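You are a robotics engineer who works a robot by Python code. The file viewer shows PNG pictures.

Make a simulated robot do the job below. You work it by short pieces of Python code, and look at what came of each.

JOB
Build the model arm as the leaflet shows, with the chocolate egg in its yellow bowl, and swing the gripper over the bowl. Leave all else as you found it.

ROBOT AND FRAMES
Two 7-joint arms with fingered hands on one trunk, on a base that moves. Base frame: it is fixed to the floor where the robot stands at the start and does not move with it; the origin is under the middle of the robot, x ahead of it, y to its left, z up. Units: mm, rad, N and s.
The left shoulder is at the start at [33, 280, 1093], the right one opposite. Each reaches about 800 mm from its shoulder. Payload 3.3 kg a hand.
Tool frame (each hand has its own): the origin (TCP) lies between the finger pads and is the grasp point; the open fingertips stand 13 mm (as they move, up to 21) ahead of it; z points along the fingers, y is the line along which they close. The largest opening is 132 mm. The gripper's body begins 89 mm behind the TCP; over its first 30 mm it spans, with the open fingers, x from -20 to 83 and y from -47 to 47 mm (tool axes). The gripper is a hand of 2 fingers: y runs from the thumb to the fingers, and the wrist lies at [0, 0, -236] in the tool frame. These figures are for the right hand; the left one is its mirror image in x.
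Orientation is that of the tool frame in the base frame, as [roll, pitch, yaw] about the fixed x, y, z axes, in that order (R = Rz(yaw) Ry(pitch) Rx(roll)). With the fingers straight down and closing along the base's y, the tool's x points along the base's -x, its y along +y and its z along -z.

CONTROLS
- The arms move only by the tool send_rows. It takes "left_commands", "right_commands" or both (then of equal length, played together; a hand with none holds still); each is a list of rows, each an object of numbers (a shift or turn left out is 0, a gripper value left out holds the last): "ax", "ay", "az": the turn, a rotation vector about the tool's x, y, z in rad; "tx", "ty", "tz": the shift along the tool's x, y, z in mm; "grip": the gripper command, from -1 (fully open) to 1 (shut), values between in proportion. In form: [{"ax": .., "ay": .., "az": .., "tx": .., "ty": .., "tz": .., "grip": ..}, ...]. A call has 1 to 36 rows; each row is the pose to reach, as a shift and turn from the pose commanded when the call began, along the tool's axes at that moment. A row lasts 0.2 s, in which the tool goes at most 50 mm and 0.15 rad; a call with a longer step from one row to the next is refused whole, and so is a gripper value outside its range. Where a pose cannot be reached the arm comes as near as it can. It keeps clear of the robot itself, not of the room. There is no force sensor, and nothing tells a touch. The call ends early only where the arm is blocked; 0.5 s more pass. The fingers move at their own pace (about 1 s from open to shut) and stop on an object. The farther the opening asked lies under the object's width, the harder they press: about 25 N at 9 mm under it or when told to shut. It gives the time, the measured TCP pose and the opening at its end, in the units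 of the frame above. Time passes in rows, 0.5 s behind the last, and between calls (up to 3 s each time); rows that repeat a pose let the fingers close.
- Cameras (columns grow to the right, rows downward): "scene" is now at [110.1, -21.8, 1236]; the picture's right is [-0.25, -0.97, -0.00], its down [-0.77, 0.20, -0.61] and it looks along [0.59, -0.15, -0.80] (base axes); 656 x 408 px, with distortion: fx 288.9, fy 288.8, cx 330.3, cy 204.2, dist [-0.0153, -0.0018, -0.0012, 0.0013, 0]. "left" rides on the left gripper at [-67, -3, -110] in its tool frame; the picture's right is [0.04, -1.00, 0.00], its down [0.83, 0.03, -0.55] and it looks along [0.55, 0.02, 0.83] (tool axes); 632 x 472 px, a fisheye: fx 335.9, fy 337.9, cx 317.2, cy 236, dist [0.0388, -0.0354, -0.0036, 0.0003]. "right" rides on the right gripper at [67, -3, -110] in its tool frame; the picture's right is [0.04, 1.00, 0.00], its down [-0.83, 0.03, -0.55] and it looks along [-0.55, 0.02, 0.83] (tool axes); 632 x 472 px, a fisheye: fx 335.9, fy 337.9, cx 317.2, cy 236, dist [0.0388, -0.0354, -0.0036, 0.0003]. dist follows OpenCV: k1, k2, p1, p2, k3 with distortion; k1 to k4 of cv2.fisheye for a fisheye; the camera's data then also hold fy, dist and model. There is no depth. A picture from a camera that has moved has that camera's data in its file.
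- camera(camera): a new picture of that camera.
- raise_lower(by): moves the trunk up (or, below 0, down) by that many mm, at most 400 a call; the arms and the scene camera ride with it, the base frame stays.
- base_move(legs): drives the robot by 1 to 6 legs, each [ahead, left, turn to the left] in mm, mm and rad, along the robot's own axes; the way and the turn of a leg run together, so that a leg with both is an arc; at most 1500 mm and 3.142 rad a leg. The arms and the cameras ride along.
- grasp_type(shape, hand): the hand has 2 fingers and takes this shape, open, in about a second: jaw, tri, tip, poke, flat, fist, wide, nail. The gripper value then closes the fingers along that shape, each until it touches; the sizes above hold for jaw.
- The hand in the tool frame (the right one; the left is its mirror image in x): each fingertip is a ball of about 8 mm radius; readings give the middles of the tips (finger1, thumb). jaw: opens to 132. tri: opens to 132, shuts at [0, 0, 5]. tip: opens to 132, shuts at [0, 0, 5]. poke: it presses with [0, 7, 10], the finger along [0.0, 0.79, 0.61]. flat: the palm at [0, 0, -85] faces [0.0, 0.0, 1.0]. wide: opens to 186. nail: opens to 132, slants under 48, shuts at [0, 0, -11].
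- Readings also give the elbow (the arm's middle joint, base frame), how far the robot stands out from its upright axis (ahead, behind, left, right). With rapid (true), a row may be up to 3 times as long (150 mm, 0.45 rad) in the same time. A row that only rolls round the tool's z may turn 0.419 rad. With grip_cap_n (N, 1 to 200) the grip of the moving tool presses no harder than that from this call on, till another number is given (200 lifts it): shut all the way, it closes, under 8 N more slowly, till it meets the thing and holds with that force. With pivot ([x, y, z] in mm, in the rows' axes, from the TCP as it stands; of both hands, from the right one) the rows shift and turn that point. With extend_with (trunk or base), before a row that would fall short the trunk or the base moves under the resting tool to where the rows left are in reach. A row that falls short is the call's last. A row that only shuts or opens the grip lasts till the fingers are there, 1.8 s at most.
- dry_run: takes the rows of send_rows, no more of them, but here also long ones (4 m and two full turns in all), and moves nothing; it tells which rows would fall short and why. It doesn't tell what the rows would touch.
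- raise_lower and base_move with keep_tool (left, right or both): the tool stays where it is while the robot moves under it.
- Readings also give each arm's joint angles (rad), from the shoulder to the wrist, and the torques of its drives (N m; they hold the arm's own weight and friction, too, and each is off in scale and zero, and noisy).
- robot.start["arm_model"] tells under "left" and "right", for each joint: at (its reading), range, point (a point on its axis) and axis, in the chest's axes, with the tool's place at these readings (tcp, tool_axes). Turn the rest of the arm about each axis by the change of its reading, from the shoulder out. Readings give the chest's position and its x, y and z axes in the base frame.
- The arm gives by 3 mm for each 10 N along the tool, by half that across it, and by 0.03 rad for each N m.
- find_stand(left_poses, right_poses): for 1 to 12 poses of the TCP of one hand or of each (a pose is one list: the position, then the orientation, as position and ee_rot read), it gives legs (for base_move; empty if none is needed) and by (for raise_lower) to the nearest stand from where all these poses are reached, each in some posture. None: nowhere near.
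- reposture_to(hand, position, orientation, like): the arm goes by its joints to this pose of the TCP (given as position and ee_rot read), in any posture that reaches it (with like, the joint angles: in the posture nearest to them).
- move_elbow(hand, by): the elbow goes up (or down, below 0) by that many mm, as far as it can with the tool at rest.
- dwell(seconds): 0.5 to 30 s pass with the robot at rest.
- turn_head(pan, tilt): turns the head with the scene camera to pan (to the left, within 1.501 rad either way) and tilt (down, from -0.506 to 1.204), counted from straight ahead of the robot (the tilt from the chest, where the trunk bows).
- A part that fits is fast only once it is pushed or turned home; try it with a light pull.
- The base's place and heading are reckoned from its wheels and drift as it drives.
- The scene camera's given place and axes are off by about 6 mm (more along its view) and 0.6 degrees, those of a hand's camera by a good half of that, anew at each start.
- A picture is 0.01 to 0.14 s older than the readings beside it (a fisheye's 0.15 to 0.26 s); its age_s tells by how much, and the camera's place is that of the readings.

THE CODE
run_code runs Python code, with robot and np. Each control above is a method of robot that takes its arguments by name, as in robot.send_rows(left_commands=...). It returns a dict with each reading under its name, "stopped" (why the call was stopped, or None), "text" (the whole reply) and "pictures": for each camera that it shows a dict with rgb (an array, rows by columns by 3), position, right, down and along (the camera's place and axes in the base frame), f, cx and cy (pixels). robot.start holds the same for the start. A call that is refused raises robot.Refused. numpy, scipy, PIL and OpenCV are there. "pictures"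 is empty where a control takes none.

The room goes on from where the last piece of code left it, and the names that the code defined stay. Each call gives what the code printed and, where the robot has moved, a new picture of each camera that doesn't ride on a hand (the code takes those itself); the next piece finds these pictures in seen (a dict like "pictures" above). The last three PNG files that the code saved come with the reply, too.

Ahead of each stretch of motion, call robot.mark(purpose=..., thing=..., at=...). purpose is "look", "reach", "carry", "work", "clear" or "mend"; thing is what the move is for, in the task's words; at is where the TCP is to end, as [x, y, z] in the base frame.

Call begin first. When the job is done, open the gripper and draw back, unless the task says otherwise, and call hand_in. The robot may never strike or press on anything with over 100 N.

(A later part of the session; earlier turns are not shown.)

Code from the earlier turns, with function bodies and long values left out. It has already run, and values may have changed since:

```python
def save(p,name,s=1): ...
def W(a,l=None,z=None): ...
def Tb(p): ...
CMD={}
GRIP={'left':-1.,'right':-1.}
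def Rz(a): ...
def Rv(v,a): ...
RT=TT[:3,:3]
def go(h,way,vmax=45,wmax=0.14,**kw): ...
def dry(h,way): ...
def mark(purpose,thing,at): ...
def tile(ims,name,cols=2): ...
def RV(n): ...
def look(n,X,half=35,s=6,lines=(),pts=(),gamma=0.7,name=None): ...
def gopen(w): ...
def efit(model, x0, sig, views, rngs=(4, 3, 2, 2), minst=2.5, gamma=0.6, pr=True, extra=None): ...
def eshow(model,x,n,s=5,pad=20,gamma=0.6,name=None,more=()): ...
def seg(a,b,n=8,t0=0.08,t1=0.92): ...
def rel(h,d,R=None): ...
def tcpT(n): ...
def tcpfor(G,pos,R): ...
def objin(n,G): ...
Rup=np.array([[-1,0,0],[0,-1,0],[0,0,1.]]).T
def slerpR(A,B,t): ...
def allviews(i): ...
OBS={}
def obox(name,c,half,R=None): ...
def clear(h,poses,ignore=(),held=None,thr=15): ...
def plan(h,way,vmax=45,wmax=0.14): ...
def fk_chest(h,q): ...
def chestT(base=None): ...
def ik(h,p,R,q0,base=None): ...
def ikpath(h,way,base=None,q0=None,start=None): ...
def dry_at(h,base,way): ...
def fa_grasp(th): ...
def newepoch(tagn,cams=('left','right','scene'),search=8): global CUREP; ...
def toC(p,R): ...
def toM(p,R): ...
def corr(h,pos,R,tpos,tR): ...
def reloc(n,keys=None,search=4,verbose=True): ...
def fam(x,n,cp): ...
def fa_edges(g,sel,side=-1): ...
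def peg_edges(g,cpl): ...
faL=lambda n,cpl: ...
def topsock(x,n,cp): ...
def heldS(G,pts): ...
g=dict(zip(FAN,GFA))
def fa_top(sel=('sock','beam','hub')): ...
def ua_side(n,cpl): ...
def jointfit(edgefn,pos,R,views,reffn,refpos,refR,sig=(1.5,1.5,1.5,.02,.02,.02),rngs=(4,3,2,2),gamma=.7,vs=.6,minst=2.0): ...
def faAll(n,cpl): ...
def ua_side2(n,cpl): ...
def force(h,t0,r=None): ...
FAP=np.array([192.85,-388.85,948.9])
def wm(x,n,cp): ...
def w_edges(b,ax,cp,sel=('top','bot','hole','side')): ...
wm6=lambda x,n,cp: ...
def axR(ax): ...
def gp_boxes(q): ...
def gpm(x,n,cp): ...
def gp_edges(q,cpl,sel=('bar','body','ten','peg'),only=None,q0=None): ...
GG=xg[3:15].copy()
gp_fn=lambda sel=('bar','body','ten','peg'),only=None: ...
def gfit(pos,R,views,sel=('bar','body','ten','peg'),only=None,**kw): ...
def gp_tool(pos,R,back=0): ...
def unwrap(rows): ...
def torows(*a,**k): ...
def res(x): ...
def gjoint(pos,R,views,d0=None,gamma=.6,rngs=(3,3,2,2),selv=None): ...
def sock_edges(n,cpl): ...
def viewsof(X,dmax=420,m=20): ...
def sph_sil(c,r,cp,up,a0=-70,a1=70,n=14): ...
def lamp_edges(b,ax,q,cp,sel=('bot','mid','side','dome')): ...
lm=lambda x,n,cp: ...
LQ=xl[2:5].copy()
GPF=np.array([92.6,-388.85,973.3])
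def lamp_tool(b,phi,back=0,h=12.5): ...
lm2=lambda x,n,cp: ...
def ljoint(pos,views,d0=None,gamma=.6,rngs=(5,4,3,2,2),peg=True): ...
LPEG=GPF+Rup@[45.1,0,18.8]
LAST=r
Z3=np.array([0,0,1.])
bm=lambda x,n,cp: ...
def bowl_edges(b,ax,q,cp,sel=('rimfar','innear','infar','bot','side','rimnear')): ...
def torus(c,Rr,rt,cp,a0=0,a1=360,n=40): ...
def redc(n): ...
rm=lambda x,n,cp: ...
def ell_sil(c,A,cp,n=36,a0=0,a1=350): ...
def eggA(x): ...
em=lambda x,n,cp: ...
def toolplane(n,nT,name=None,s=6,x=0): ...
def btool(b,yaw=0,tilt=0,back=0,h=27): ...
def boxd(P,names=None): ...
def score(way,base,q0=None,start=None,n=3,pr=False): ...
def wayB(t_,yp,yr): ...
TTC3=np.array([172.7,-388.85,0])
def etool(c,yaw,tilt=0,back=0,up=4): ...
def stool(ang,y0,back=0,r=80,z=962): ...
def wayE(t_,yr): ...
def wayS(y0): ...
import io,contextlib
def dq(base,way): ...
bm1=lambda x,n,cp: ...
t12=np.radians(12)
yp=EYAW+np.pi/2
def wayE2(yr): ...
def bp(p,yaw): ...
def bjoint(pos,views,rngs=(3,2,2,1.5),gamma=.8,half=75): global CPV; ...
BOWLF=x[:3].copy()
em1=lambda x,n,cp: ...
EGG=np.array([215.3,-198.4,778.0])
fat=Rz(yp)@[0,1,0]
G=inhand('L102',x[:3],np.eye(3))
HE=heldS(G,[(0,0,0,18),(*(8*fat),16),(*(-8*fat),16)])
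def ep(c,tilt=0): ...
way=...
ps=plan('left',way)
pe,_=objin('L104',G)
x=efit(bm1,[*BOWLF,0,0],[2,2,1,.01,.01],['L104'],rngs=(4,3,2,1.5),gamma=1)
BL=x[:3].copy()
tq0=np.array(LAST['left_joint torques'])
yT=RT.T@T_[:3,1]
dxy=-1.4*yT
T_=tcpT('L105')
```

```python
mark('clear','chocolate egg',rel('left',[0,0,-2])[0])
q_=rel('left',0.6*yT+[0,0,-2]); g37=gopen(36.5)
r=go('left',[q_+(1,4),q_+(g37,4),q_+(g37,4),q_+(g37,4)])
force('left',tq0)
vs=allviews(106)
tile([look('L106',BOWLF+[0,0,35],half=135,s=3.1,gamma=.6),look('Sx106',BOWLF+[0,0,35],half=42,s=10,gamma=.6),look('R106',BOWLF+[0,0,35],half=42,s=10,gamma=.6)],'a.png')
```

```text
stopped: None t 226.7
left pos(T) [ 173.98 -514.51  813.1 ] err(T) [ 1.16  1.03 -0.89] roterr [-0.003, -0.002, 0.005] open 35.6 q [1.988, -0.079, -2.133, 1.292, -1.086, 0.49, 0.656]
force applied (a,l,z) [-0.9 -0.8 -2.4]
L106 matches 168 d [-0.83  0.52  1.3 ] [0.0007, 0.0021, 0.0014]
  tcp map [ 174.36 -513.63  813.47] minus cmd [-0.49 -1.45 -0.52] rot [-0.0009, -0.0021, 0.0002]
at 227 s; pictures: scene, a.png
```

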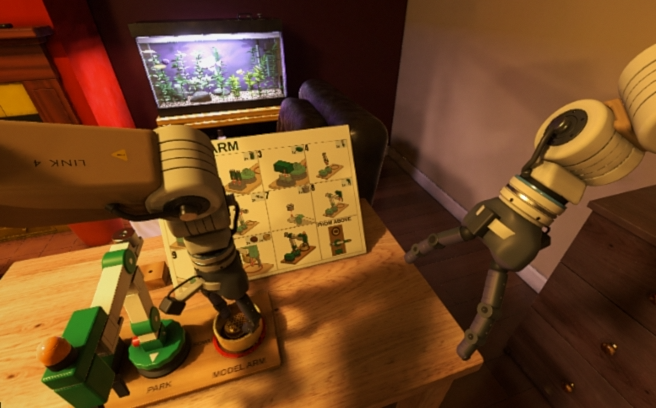

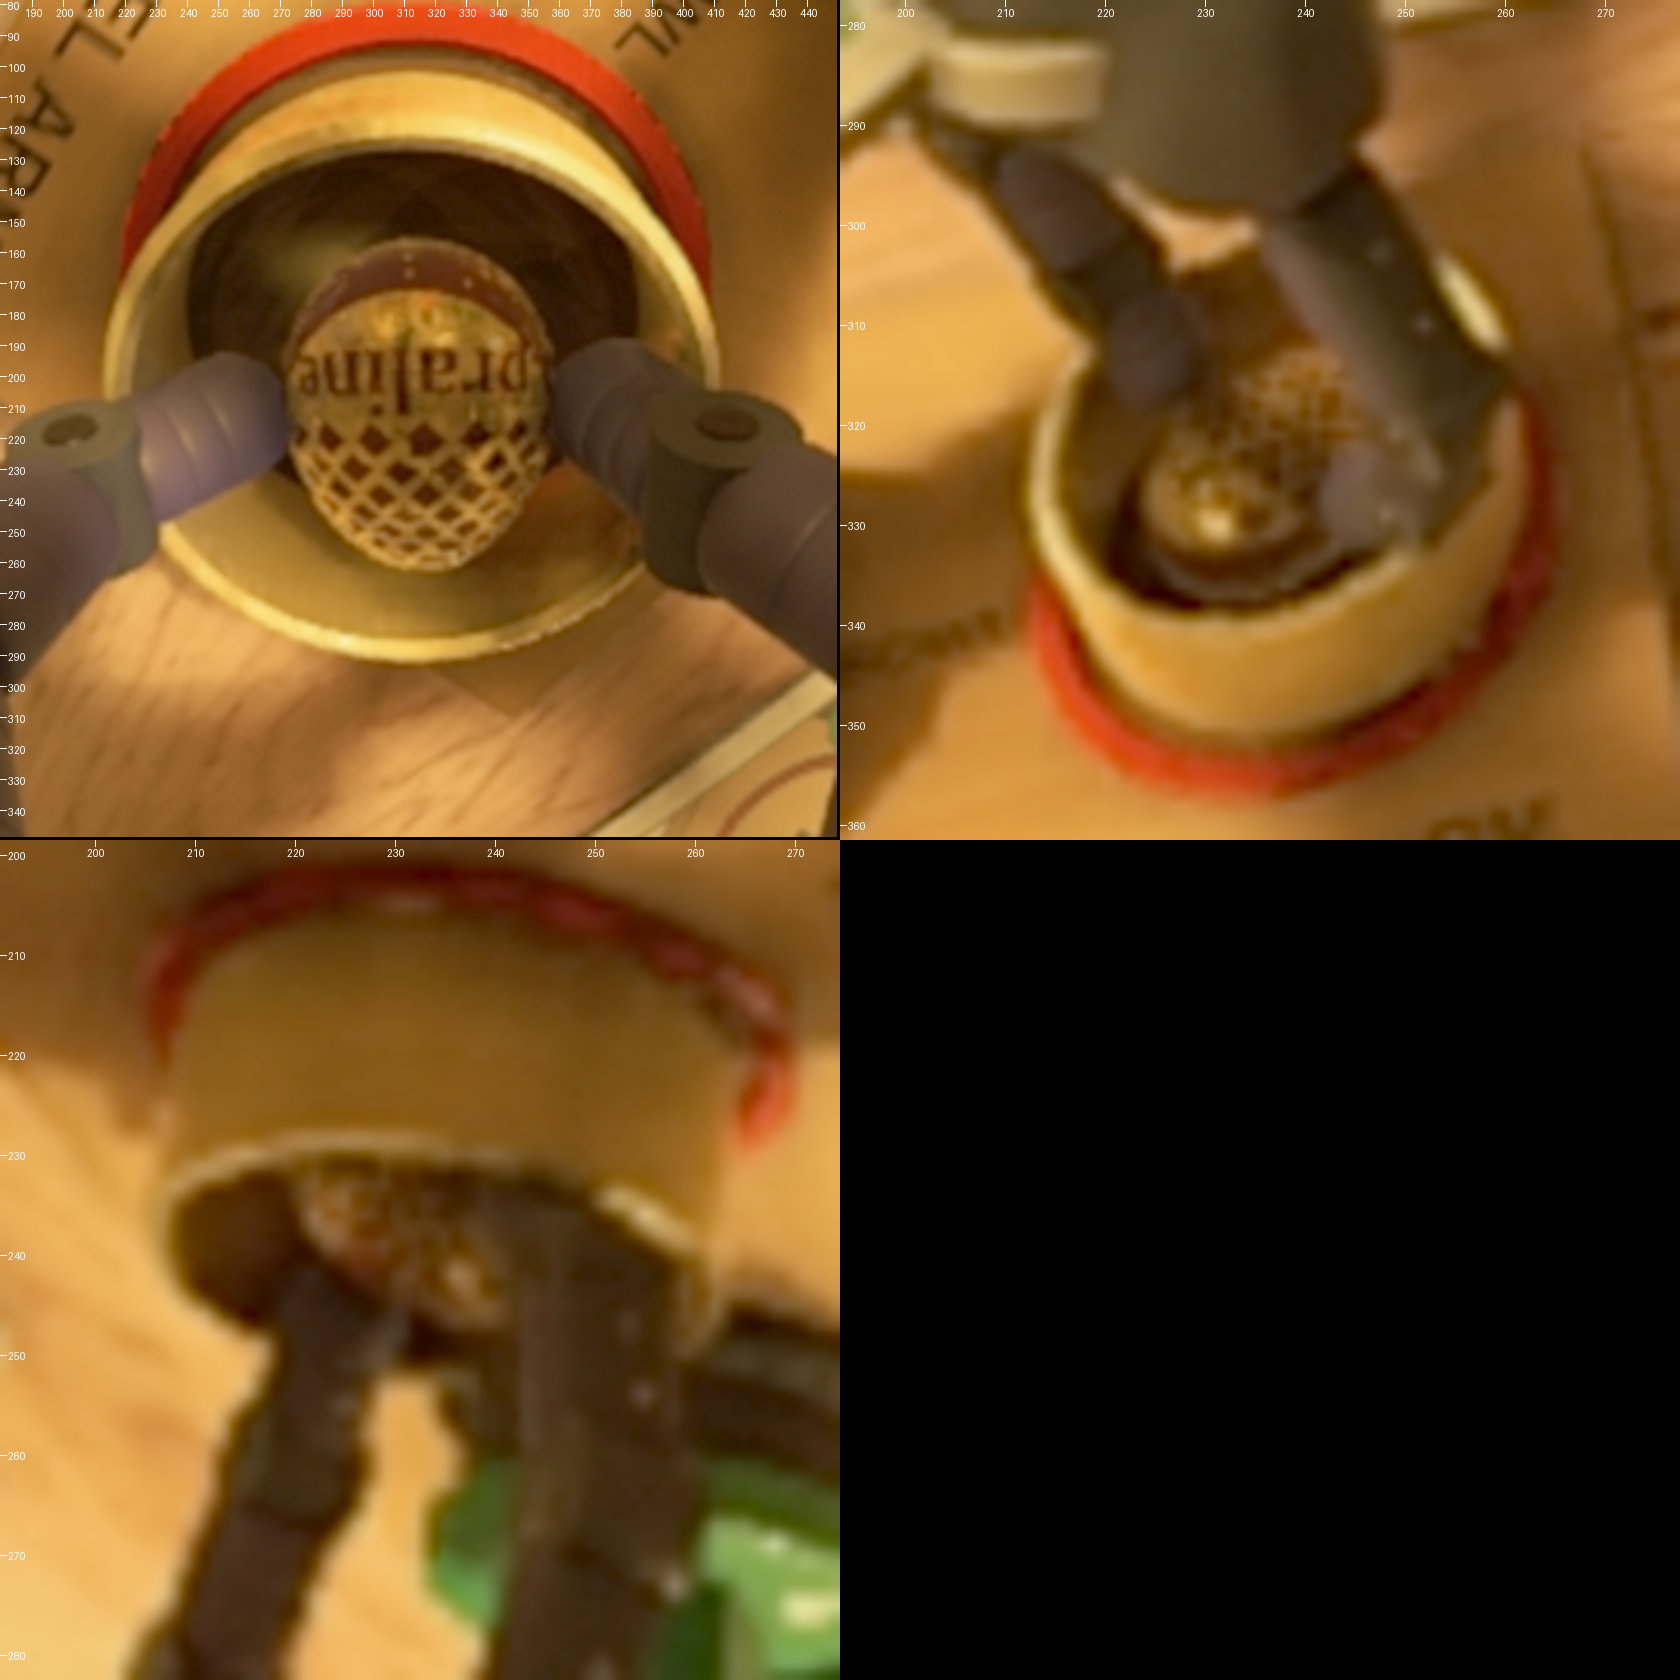

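```python
OBS.pop('bowl',None)
p0,R0=CMD['left']; g40=gopen(40); g34=gopen(34)
def st(ang,y0,back=0): return toC(*stool(np.radians(ang),np.radians(y0),back,80,958))
for y0 in(90,-90):
    pre=st(0,y0,58)
    Rmid=slerpR(etool(EGG,yp,t12)[1],pre[1],.45)
    way=[(p0+RT@[0,0,28],R0,g37,8),toC(*etool(np.array([172,-515,905.]),yp,np.radians(4)))+(g40,40),(W([160,-490,1025]),slerpR(etool(EGG,yp,t12)[1],pre[1],.15),g40,40),(W([118,-420,1040]),slerpR(etool(EGG,yp,t12)[1],pre[1],.8),g40,35),pre+(g40,25)]
    sw=[st(0,y0)]+[st(a,y0) for a in(15,30,45,60,75,92)]+[st(90,y0,75)]
    print(y0); ps=plan('left',way); print(len(ps)); clear('left',ps,thr=30); dry('left',way+sw); ikpath('left',way+sw)
```

```text
90
15
rows 15 {'gbar': (17.8, 14, 'finger'), 'lamp': (28.0, 14, 'finger')}
every row is in reach
left fingertips at the last pose, as now bent (base frame): [[592.0, -683.0, 1031.0], [544.0, -694.0, 1032.0]]
[ 173. -516.  842.] q [ 2.04 -0.1  -2.13  1.25 -1.12  0.57  0.63] err 0.0/0.0 elbow [  48. -349. 1196.]
[ 170. -518.  913.] q [ 2.2  -0.02 -2.04  1.35 -1.17  0.61  0.65] err 0.0/0.0 elbow [  33. -327. 1240.]
[ 160. -490. 1025.] q [ 2.43  0.14 -1.92  1.45 -1.28  0.7   0.74] err 0.0/0.0 elbow [  -3. -277. 1297.]
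[ 118. -420. 1040.] q [ 2.51  0.26 -1.91  1.6  -1.46  0.81  1.18] err 0.0/0.0 elbow [ -20. -241. 1312.]
[  91. -392. 1020.] q [ 2.49  0.38 -1.87  1.8  -1.46  0.78  1.44] err 0.0/0.0 elbow [ -18. -207. 1303.]
[  91. -392.  962.] q [ 2.36  0.42 -1.87  1.94 -1.35  0.62  1.58] err 0.0/0.0 elbow [   5. -197. 1274.]
[  94. -413.  962.] q [ 2.34  0.36 -1.84  1.88 -1.37  0.62  1.86] err 0.0/0.0 elbow [  12. -216. 1272.]
[ 102. -432.  962.] q [ 2.31  0.29 -1.82  1.79 -1.39  0.62  2.1 ] err 0.0/0.0 elbow [  18. -237. 1270.]
[ 114. -449.  962.] q [ 2.28  0.22 -1.82  1.67 -1.41  0.62  2.3 ] err 0.0/0.0 elbow [  23. -257. 1265.]
[ 131. -461.  962.] q [ 2.26  0.15 -1.84  1.53 -1.44  0.62  2.48] err 0.0/0.0 elbow [  27. -277. 1260.]
[ 150. -469.  962.] q [ 2.24  0.09 -1.88  1.38 -1.46  0.64  2.64] err 0.0/0.0 elbow [  28. -296. 1256.]
[ 174. -472.  962.] q [ 2.24  0.01 -1.97  1.2  -1.46  0.7   2.81] err 0.0/0.0 elbow [  27. -317. 1252.]
[ 171. -472. 1037.] q [ 2.46 -0.15 -2.28  1.01 -1.43  1.11  2.6 ] err 0.0/0.0 elbow [ -17. -356. 1292.]
-90
24
rows 24 {'gbar': (17.8, 23, 'finger'), 'lamp': (28.0, 23, 'finger')}
every row is in reach
left fingertips at the last pose, as now bent (base frame): [[543.0, -694.0, 1031.0], [591.0, -683.0, 1032.0]]
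[ 173. -516.  842.] q [ 2.04 -0.1  -2.13  1.25 -1.12  0.57  0.63] err 0.0/0.0 elbow [  48. -349. 1196.]
[ 170. -518.  913.] q [ 2.2  -0.02 -2.04  1.35 -1.17  0.61  0.65] err 0.0/0.0 elbow [  33. -327. 1240.]
[ 160. -490. 1025.] q [ 2.46  0.16 -2.    1.48 -1.16  0.76  0.3 ] err 0.0/0.0 elbow [  -8. -270. 1303.]
[ 118. -420. 1040.] q [ 2.73  0.18 -2.33  1.67 -0.9   1.03 -1.14] err 0.0/0.0 elbow [ -63. -253. 1345.]
[  91. -392. 1020.] q [ 2.81  0.24 -2.38  1.89 -0.81  0.95 -1.49] err 0.0/0.0 elbow [ -81. -233. 1354.]
[  91. -392.  962.] q [ 2.69  0.26 -2.38  2.   -0.76  0.76 -1.41] err 0.0/0.0 elbow [ -52. -230. 1335.]
[  94. -413.  962.] q [ 2.65  0.22 -2.32  1.94 -0.79  0.76 -1.13] err 0.0/0.0 elbow [ -43. -244. 1331.]
[ 102. -432.  962.] q [ 2.6   0.17 -2.27  1.86 -0.83  0.78 -0.87] err 0.0/0.0 elbow [ -33. -259. 1325.]
[ 114. -449.  962.] q [ 2.55  0.13 -2.24  1.76 -0.88  0.8  -0.65] err 0.0/0.0 elbow [ -23. -275. 1316.]
[ 131. -461.  962.] q [ 2.5   0.08 -2.23  1.64 -0.93  0.82 -0.45] err 0.0/0.0 elbow [ -13. -290. 1307.]
[ 150. -469.  962.] q [ 2.45  0.03 -2.24  1.51 -0.99  0.85 -0.28] err 0.0/0.0 elbow [  -5. -305. 1296.]
[ 174. -472.  962.] q [ 2.39 -0.02 -2.26  1.35 -1.06  0.89 -0.1 ] err 0.0/0.0 elbow [   4. -321. 1282.]
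[ 171. -472. 1037.] q [ 2.55 -0.13 -2.41  1.19 -1.06  1.18 -0.25] err 0.0/0.0 elbow [ -32. -345. 1311.]
at 227 s; pictures: scene
```

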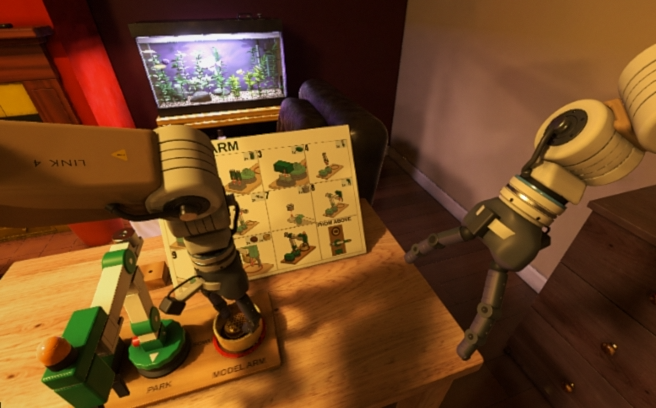

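```python
y0=-90; pre=st(0,y0,56)
Ra=etool(EGG,yp,np.radians(6))[1]
way=[(p0+RT@[0,0,28],R0,g37,8),toC(*etool(np.array([172,-517,915.]),yp,np.radians(4)))+(g40,40),(W([158,-500,1020]),slerpR(Ra,pre[1],.36),g40,40),(W([122,-430,1042]),slerpR(Ra,pre[1],.8),g40,35),pre+(g40,25)]
ps=plan('left',way); print(len(ps)); clear('left',ps,thr=30)
mark('reach','forearm of the model arm',st(0,y0)[0])
r=go('left',way)
vs=allviews(107)
save(RV('L107'),'a.png',2)
tile([look('Sx107',BOWLF+[0,0,25],half=42,s=10,gamma=.7),look('R107',BOWLF+[0,0,25],half=42,s=10,gamma=.7)],'b.png')
```

```text
25
rows 25 {'fore': (29.6, 24, 'finger'), 'gbar': (16.0, 24, 'finger'), 'lamp': (28.0, 24, 'finger')}
stopped: None t 232.6
left pos(T) [  90.57 -391.76 1017.4 ] err(T) [-0.58  0.12 -0.9 ] roterr [0.002, -0.005, -0.003] open 39.4 q [2.662, 0.344, -2.114, 1.876, -1.155, 0.86, -1.593]
L107 matches 391 d [ 1.23 -0.5  -1.03] [0.0007, 0.0073, -0.005]
  tcp map [  93.07 -391.09 1017.74] minus cmd [ 0.37 -2.24 -0.56] rot [-0.0025, -0.005, 0.0058]
at 233 s; pictures: scene, a.png, b.png
```

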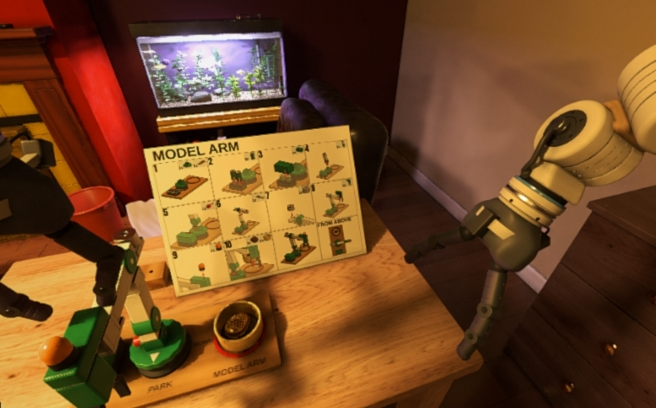

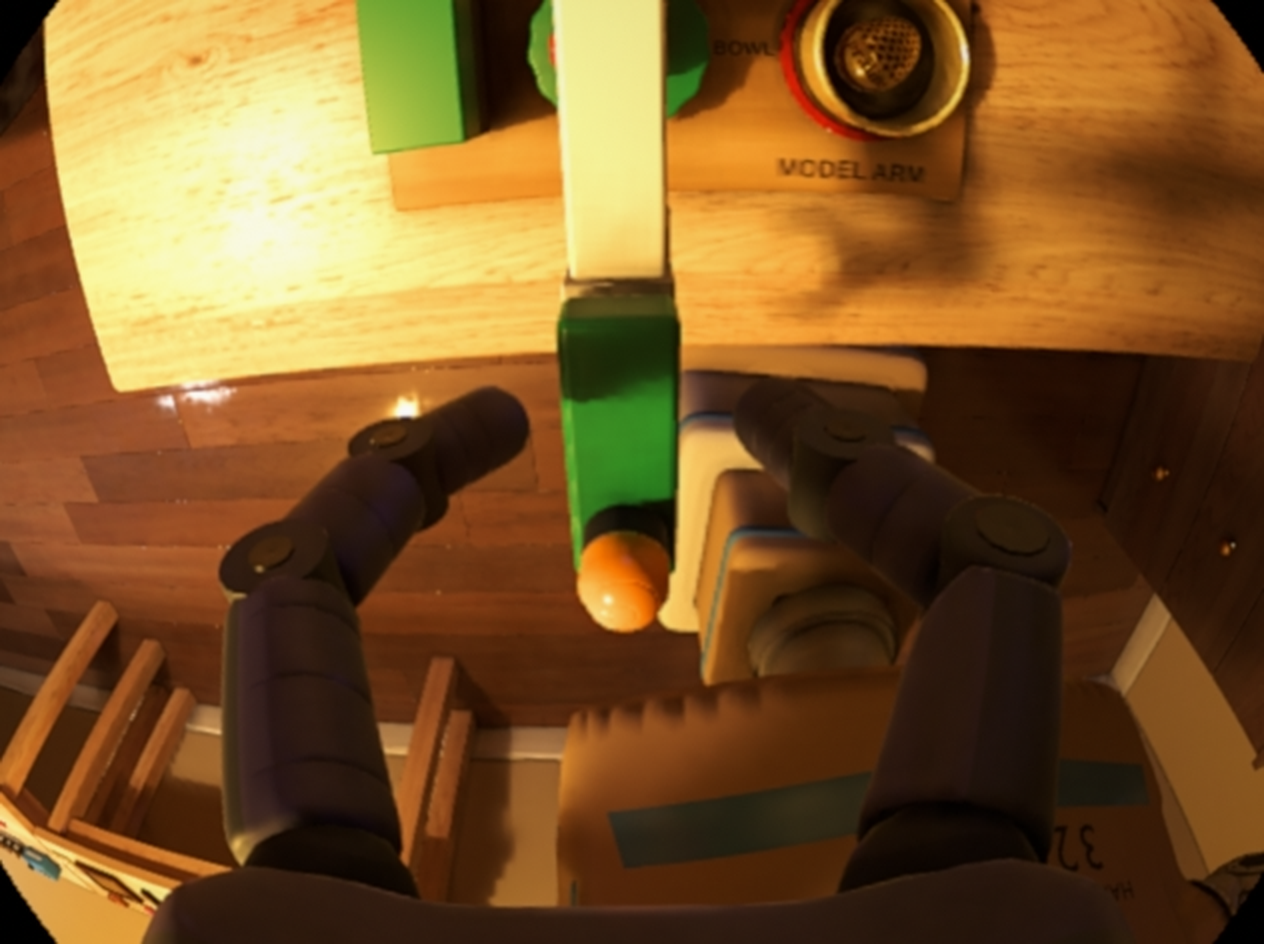

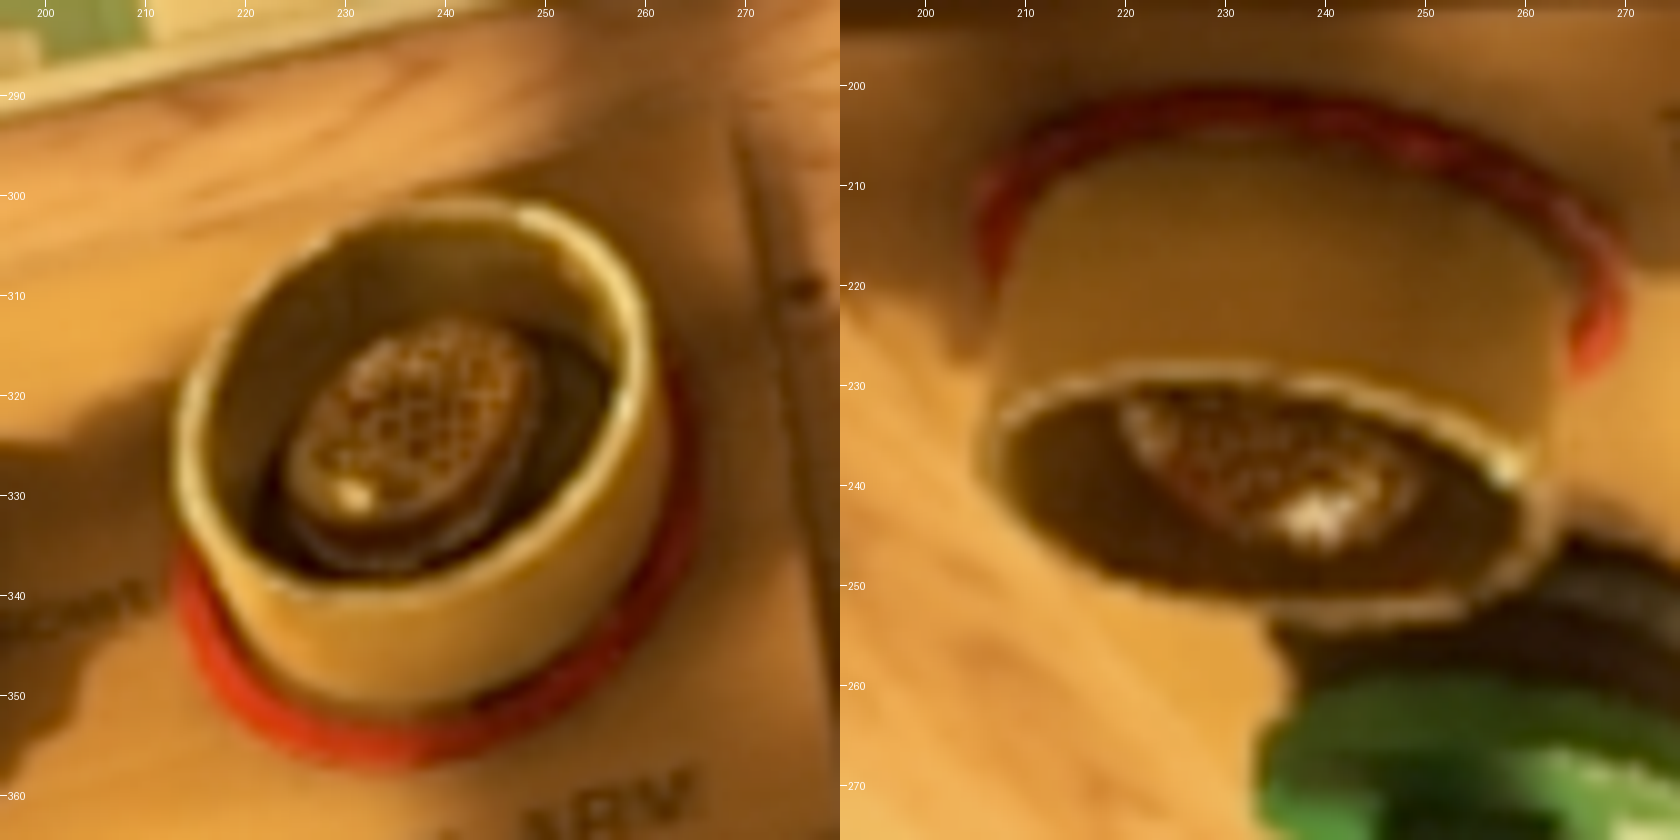

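```python
def armm(x,n,cp):
    # whole model turned by x[0] about the turntable, view offset x[1:4]
    Rr=Rz(x[0]);f=lambda P:TTC3+(P-TTC3)@Rr.T+x[1:4]
    E=[GPF+e@Rup.T for e in [seg([-11,k*13.5,18],[30,k*13.5,18],8) for k in(1,-1)]]
    top=lambda X:g['hf']+(g['hr']-g['hf'])*(g['xf']-X)/(g['xf']+g['xr'])
    E+=[FAP+e@Rup.T for e in [seg([35,k*11.2,top(35)-.5],[80,k*11.2,top(80)-.5],10) for k in(1,-1)]]
    E+=[sph_sil(LPEG+[0,0,.7+LQ[2]],LQ[0],TTC3+(cp-x[1:4]-TTC3)@Rr,[-1,0,0],-100,100,14)]
    return [f(e) for e in E]
x=efit(armm,[0,0,0,0],[.01,2,2,2],['L107'],rngs=(5,3,2,2),gamma=.8)
T_=tcpT('L107'); print('tcp rel socket',Tb(T_[:3,3])-(TTC3+Rz(x[0])@[-80,0,0]+x[1:4]))
eshow(armm,x,'L107',s=3,pad=60,name='a.png')
```

```text
fit [-0.001, 2.267, 0.014, 2.104] +- [0.002, 0.819, 0.139, 0.731] rms 0.55 used 50/50
tcp rel socket [  -1.89   -2.31 1015.64]
at 233 s; pictures: a.png
```

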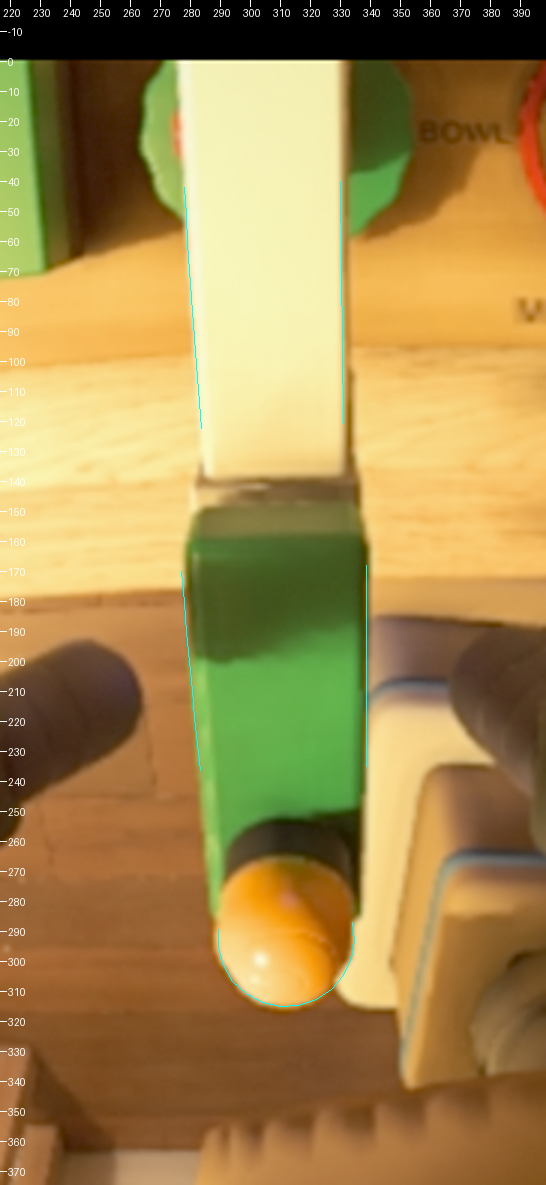

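```python
OFF=RT@np.array([0,2.0,0.5])
def sp(ang,back=0): 
    p,R=st(ang,-90,back); return p+OFF,R
r=go('left',[sp(0,38)+(g40,14),sp(0,8)+(gopen(37),16),sp(0)+(g34,8)])
tq0=np.array(LAST['left_joint torques'])
mark('work','model arm, swung over the bowl',sp(92)[0])
r=go('left',[sp(a)+(g34,20) for a in(1.5,3.5,6,9,12)])
force('left',tq0)
vs=allviews(108)
x=efit(armm,[np.radians(10),2,0,1],[.03,1.5,1,1.5],['L108'],rngs=(7,5,3,2),gamma=.8); print('angle',np.degrees(x[0]))
eshow(armm,x,'L108',s=2.5,pad=70,name='a.png')
```

```text
stopped: None t 234.0
left pos(T) [  93.57 -389.49  962.7 ] err(T) [ 2.41  0.4  -0.1 ] roterr [0.003, -0.003, 0.0] open 32.2 q [2.538, 0.38, -2.108, 1.984, -1.094, 0.689, -1.494]
stopped: None t 235.5
left pos(T) [  92.95 -406.19  961.6 ] err(T) [ 0.11  0.34 -1.2 ] roterr [0.003, 0.004, -0.001] open 35.5 q [2.499, 0.337, -2.066, 1.941, -1.115, 0.695, -1.272]
force applied (a,l,z) [0.  0.3 0.4]
L108 matches 467 d [ 0.41  0.87 -0.28] [-0.0009, -0.0041, 0.0104]
  tcp map [  94.38 -404.1   961.91] minus cmd [-0.06 -0.62 -0.89] rot [0.0025, 0.0034, -0.0119]
fit [0.176, 1.785, 1.301, 1.392] +- [0.003, 1.151, 0.241, 0.527] rms 0.95 used 31/50
angle 10.105540671823606
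at 235 s; pictures: scene, a.png
```

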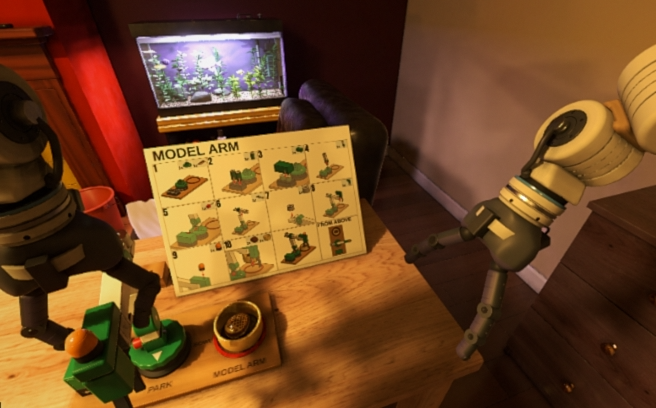

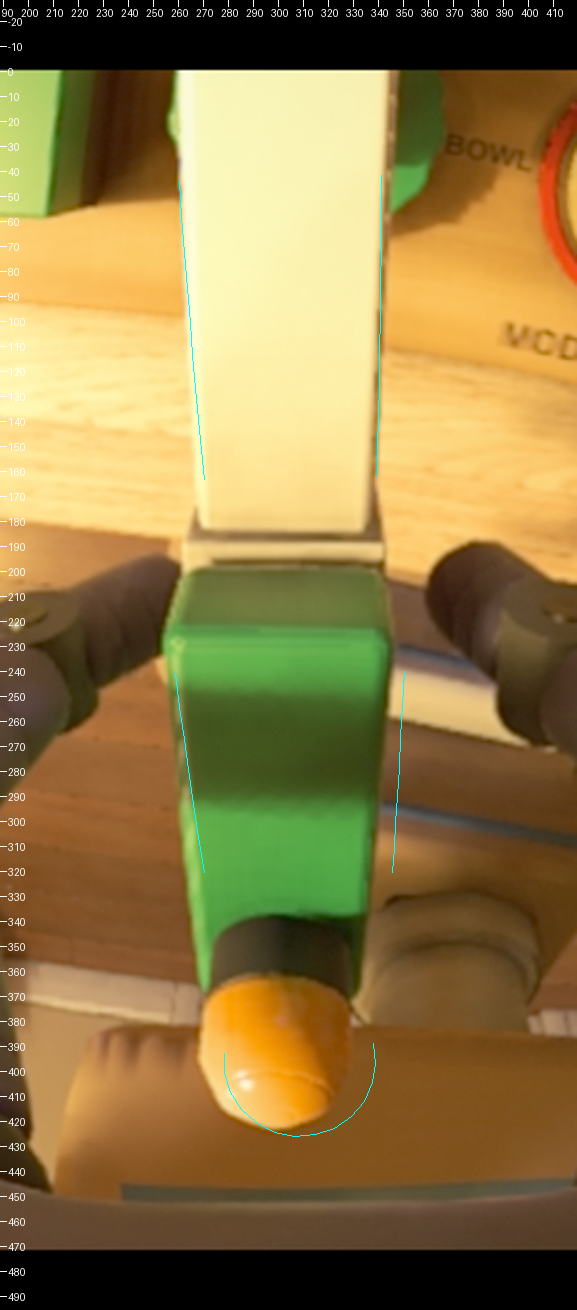

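```python
angs=[15,19.5,25,31,37.5,44,50.5,57,63,68.5,73.5,78,82,85,87.5,89,90]
r=go('left',[sp(a)+(g34,20) for a in angs]+[sp(90)+(g34,20)])
force('left',tq0)
vs=allviews(109)
best=None
for a0 in(84,85.5,87,88.5,90):
    f=io.StringIO()
    with contextlib.redirect_stdout(f): x=efit(armm,[np.radians(a0),0,0,1],[.02,1.5,1.5,1.5],['L109'],rngs=(4,3,2),gamma=.8)
    print(a0,np.degrees(x[0]).round(2),x[1:],f.getvalue().strip()[-24:])
save(RV('L109'),'a.png',2); save(RV('R109'),'b.png',2)
```

```text
stopped: None t 239.2
left pos(T) [ 171.67 -468.68  962.2 ] err(T) [ 0.83  1.52 -0.6 ] roterr [-0.0, -0.001, -0.002] open 34.1 q [2.332, 0.033, -2.1, 1.337, -1.265, 0.784, -0.232]
force applied (a,l,z) [1.1 3.7 5.1]
L109 matches 238 d [-0.94  0.09  2.11] [0.0016, -0.0035, 0.0063]
  tcp map [ 171.09 -468.34  961.91] minus cmd [-1.6  -1.49 -0.89] rot [0.0025, -0.0018, -0.0105]
84 83.79 [0.23 0.38 0.67] .64] rms 0.73 used 11/50
85.5 86.52 [-0.07  1.17 -0.47] 367] rms 0.63 used 40/50
87 86.56 [-0.12  1.08 -0.5 ] 368] rms 0.59 used 39/50
88.5 88.82 [-0.68  0.87  1.23] 521] rms 0.81 used 22/50
90 90.57 [-1.38  0.94  0.13] .52] rms 0.82 used 19/50
at 239 s; pictures: scene, a.png, b.png
```

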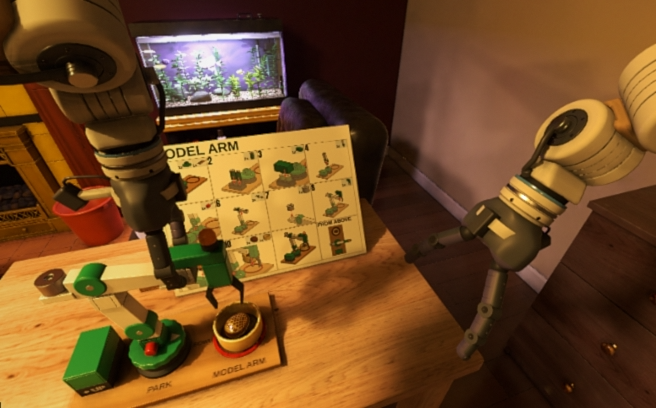

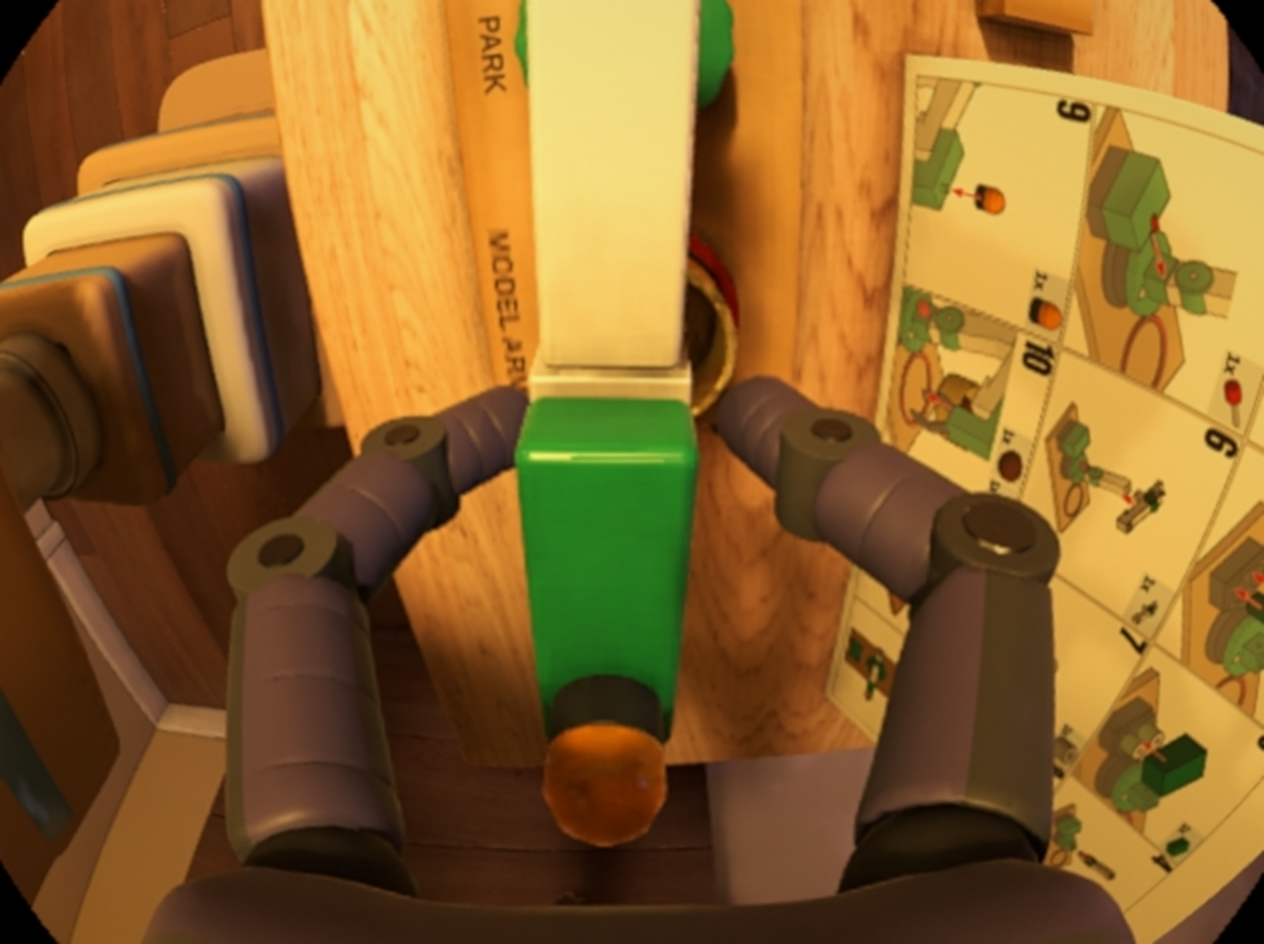

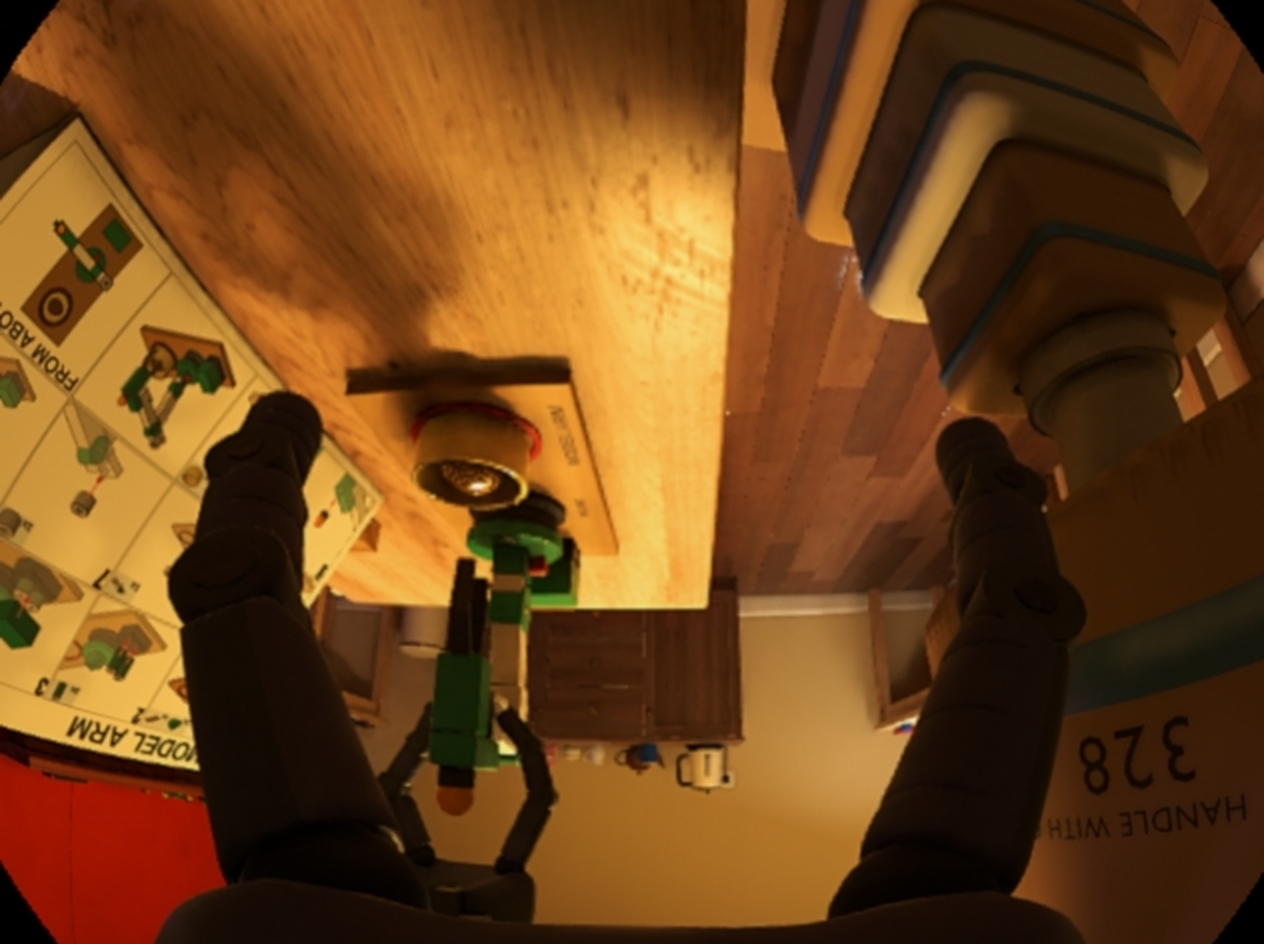

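```python
tq0=np.array(LAST['left_joint torques'])
r=go('left',[sp(a)+(g34,20) for a in(91,92,93,93.6,93.6)])
force('left',tq0)
vs=allviews(110)
for a0 in(88.5,90,91.5):
    f=io.StringIO()
    with contextlib.redirect_stdout(f): x=efit(armm,[np.radians(a0),0,1,0],[.02,1.5,1.5,1.5],['L110'],rngs=(4,3,2),gamma=.8)
    print(a0,np.degrees(x[0]).round(2),x[1:],f.getvalue().strip()[-24:])
def rotP(P,a): return TTC3+(np.array(P)-TTC3)@Rz(a).T
LC=LPEG+[0,0,.7+LQ[2]]
ims=[]
for n,h,s in(('R110',45,9),('Sx110',45,9)):
    cp=Tb(RV(n)['position']);c=rotP(LC,np.pi/2)
    ims.append(look(n,c-[0,0,25],half=h,s=s,gamma=.6,lines=[sph_sil(c,LQ[0],cp,Z3,-110,110,20)]+[rotP(GPF+e@Rup.T,np.pi/2) for e in gp_edges(GG,(rotP(cp,-np.pi/2)-GPF)@Rup,('bar','body'),None,GG)]))
tile(ims,'a.png')
```

```text
stopped: None t 240.5
left pos(T) [ 176.11 -470.34  962.3 ] err(T) [ 0.24 -0.27 -0.5 ] roterr [0.006, 0.005, -0.003] open 33.7 q [2.32, 0.012, -2.117, 1.288, -1.281, 0.801, -0.211]
force applied (a,l,z) [-1.3  1.5  2.4]
L110 matches 243 d [0.01 0.94 1.29] [-0.0003, 0.0005, 0.0019]
  tcp map [ 177.62 -468.31  960.83] minus cmd [-0.09 -1.62 -1.97] rot [0.006, 0.0032, -0.0058]
88.5 88.73 [0.88 0.7  0.02] 629] rms 0.72 used 16/50
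90 91.03 [-0.17  1.82 -0.31] 476] rms 0.57 used 25/50
91.5 91.29 [-0.29  1.48 -0.42] 384] rms 0.70 used 39/50
at 240 s; pictures: scene, a.png
```

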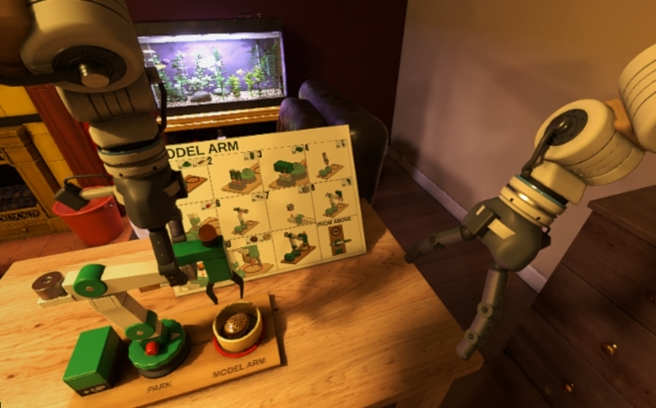

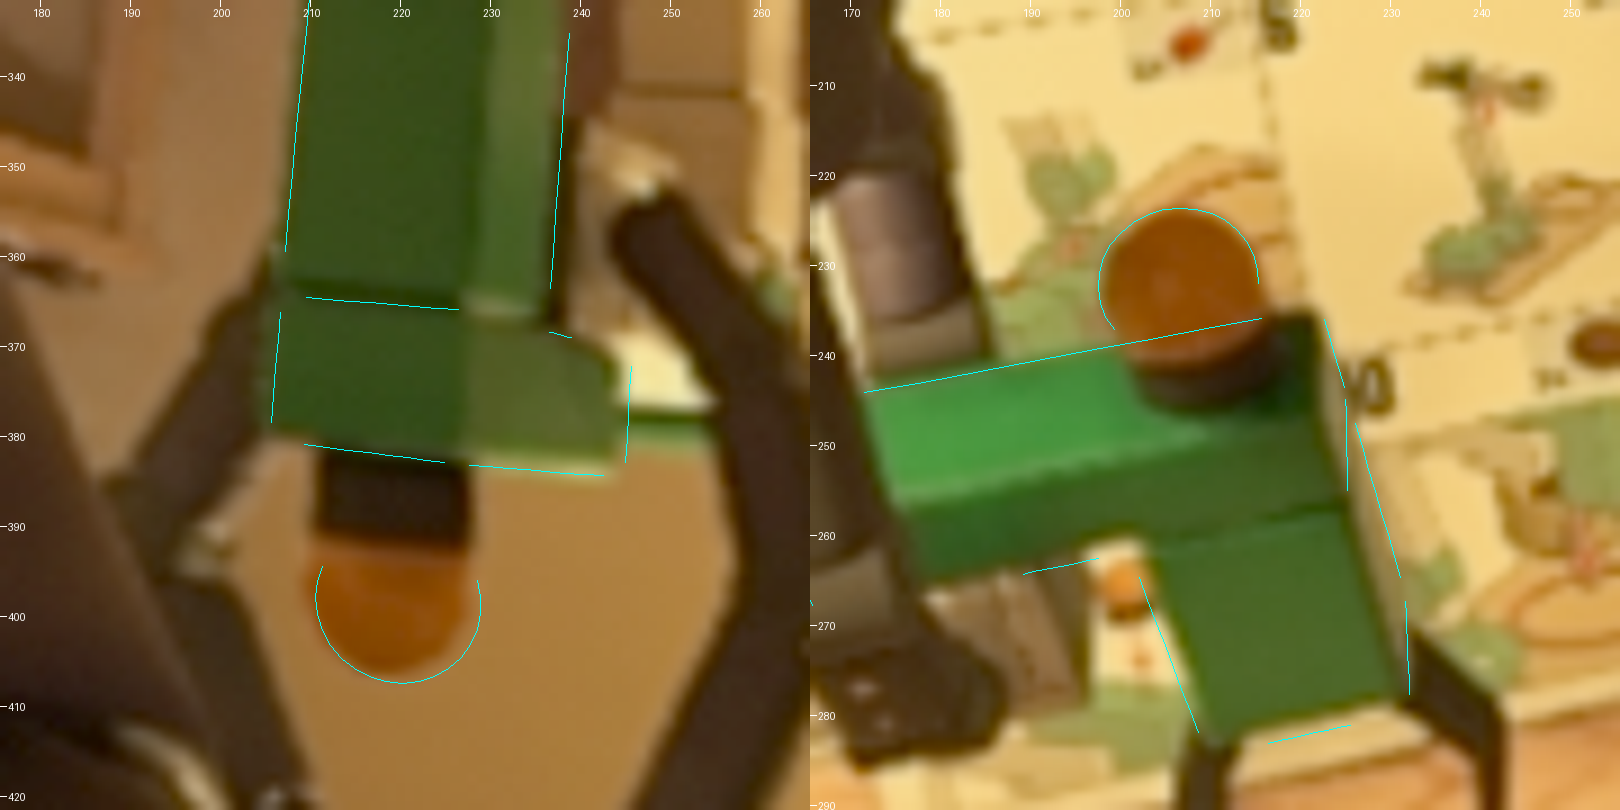

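```python
p0,R0=CMD['left']; g56=gopen(56)
Rend=etool(EGG,0,np.radians(25))[1]
way=[(p0+RT@[0,0,12],R0,g56,12),(p0+RT@[-1,3,85],R0,gopen(75),28),(W([140,-340,1070]),slerpR(R0,Rend,.5),-1,40),(W([90,-215,1040]),Rend,-1,40)]
OBS2=dict(OBS)
for k in('upper','hub','topsock','fore','fhub','fsock','ftab','weight','gbar','gbody','gfing','gpeg','lamp','socket'):
    c,R_,hf=OBS[k][:3]; obox(k,rotP(c,np.radians(91)),hf,Rz(np.radians(91))@R_)
GRIP0=GRIP['left']; ps=plan('left',way); clear('left',ps[1:],thr=30); dry('left',way)
```

```text
rows 11 {'fore': (22.3, 0, 'finger'), 'fsock': (24.4, 0, 'finger'), 'gbar': (16.1, 0, 'finger')}
every row is in reach
left fingertips at the last pose, as now bent (base frame): [[406.0, -464.0, 1034.0], [456.0, -453.0, 1034.0]]
at 240 s; pictures: scene
```

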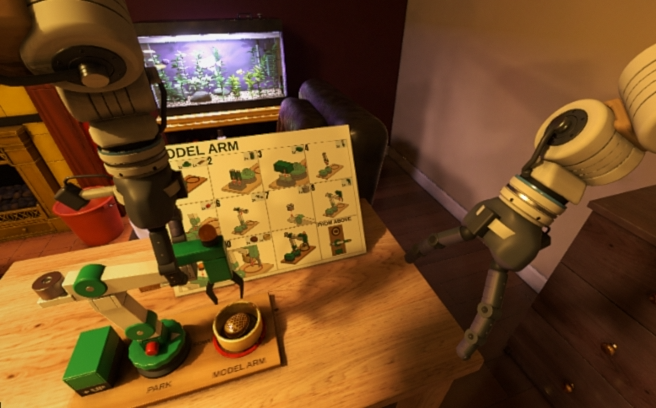

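```python
mark('clear','model arm',way[-1][0])
r=go('left',[(p0,R0,g56,10)])
if r['left_opening']>46:
    r=go('left',way)
r=robot.dwell(seconds=0.5); LAST=r
vs=allviews(111)
save(RV('L111'),'a.png',2)
ims=[]
for n,h,s in(('Sx111',125,3.6),('R111',125,3.6)):
    ims.append(look(n,np.array([173,-440,890.]),half=h,s=s,gamma=.7))
tile(ims,'b.png')
```

```text
stopped: None t 241.2
left pos(T) [ 176.21 -470.36  962.4 ] err(T) [ 0.34 -0.3  -0.4 ] roterr [0.006, 0.005, -0.003] open 54.9 q [2.32, 0.012, -2.115, 1.288, -1.281, 0.801, -0.209]
stopped: None t 244.7
left pos(T) [  93.21 -212.96 1038.3 ] err(T) [ 3.21  2.04 -1.7 ] roterr [0.0, -0.001, 0.001] open 130.9 q [2.923, 0.993, -2.477, 1.745, -1.44, 0.96, -0.833]
L111 matches 383 d [-0.56  0.39  1.57] [-0.0, 0.0023, 0.0031]
  tcp map [  91.45 -212.22 1037.63] minus cmd [ 0.6  -0.25 -2.37] rot [-0.0008, -0.0038, -0.0007]
at 245 s; pictures: scene, a.png, b.png
```

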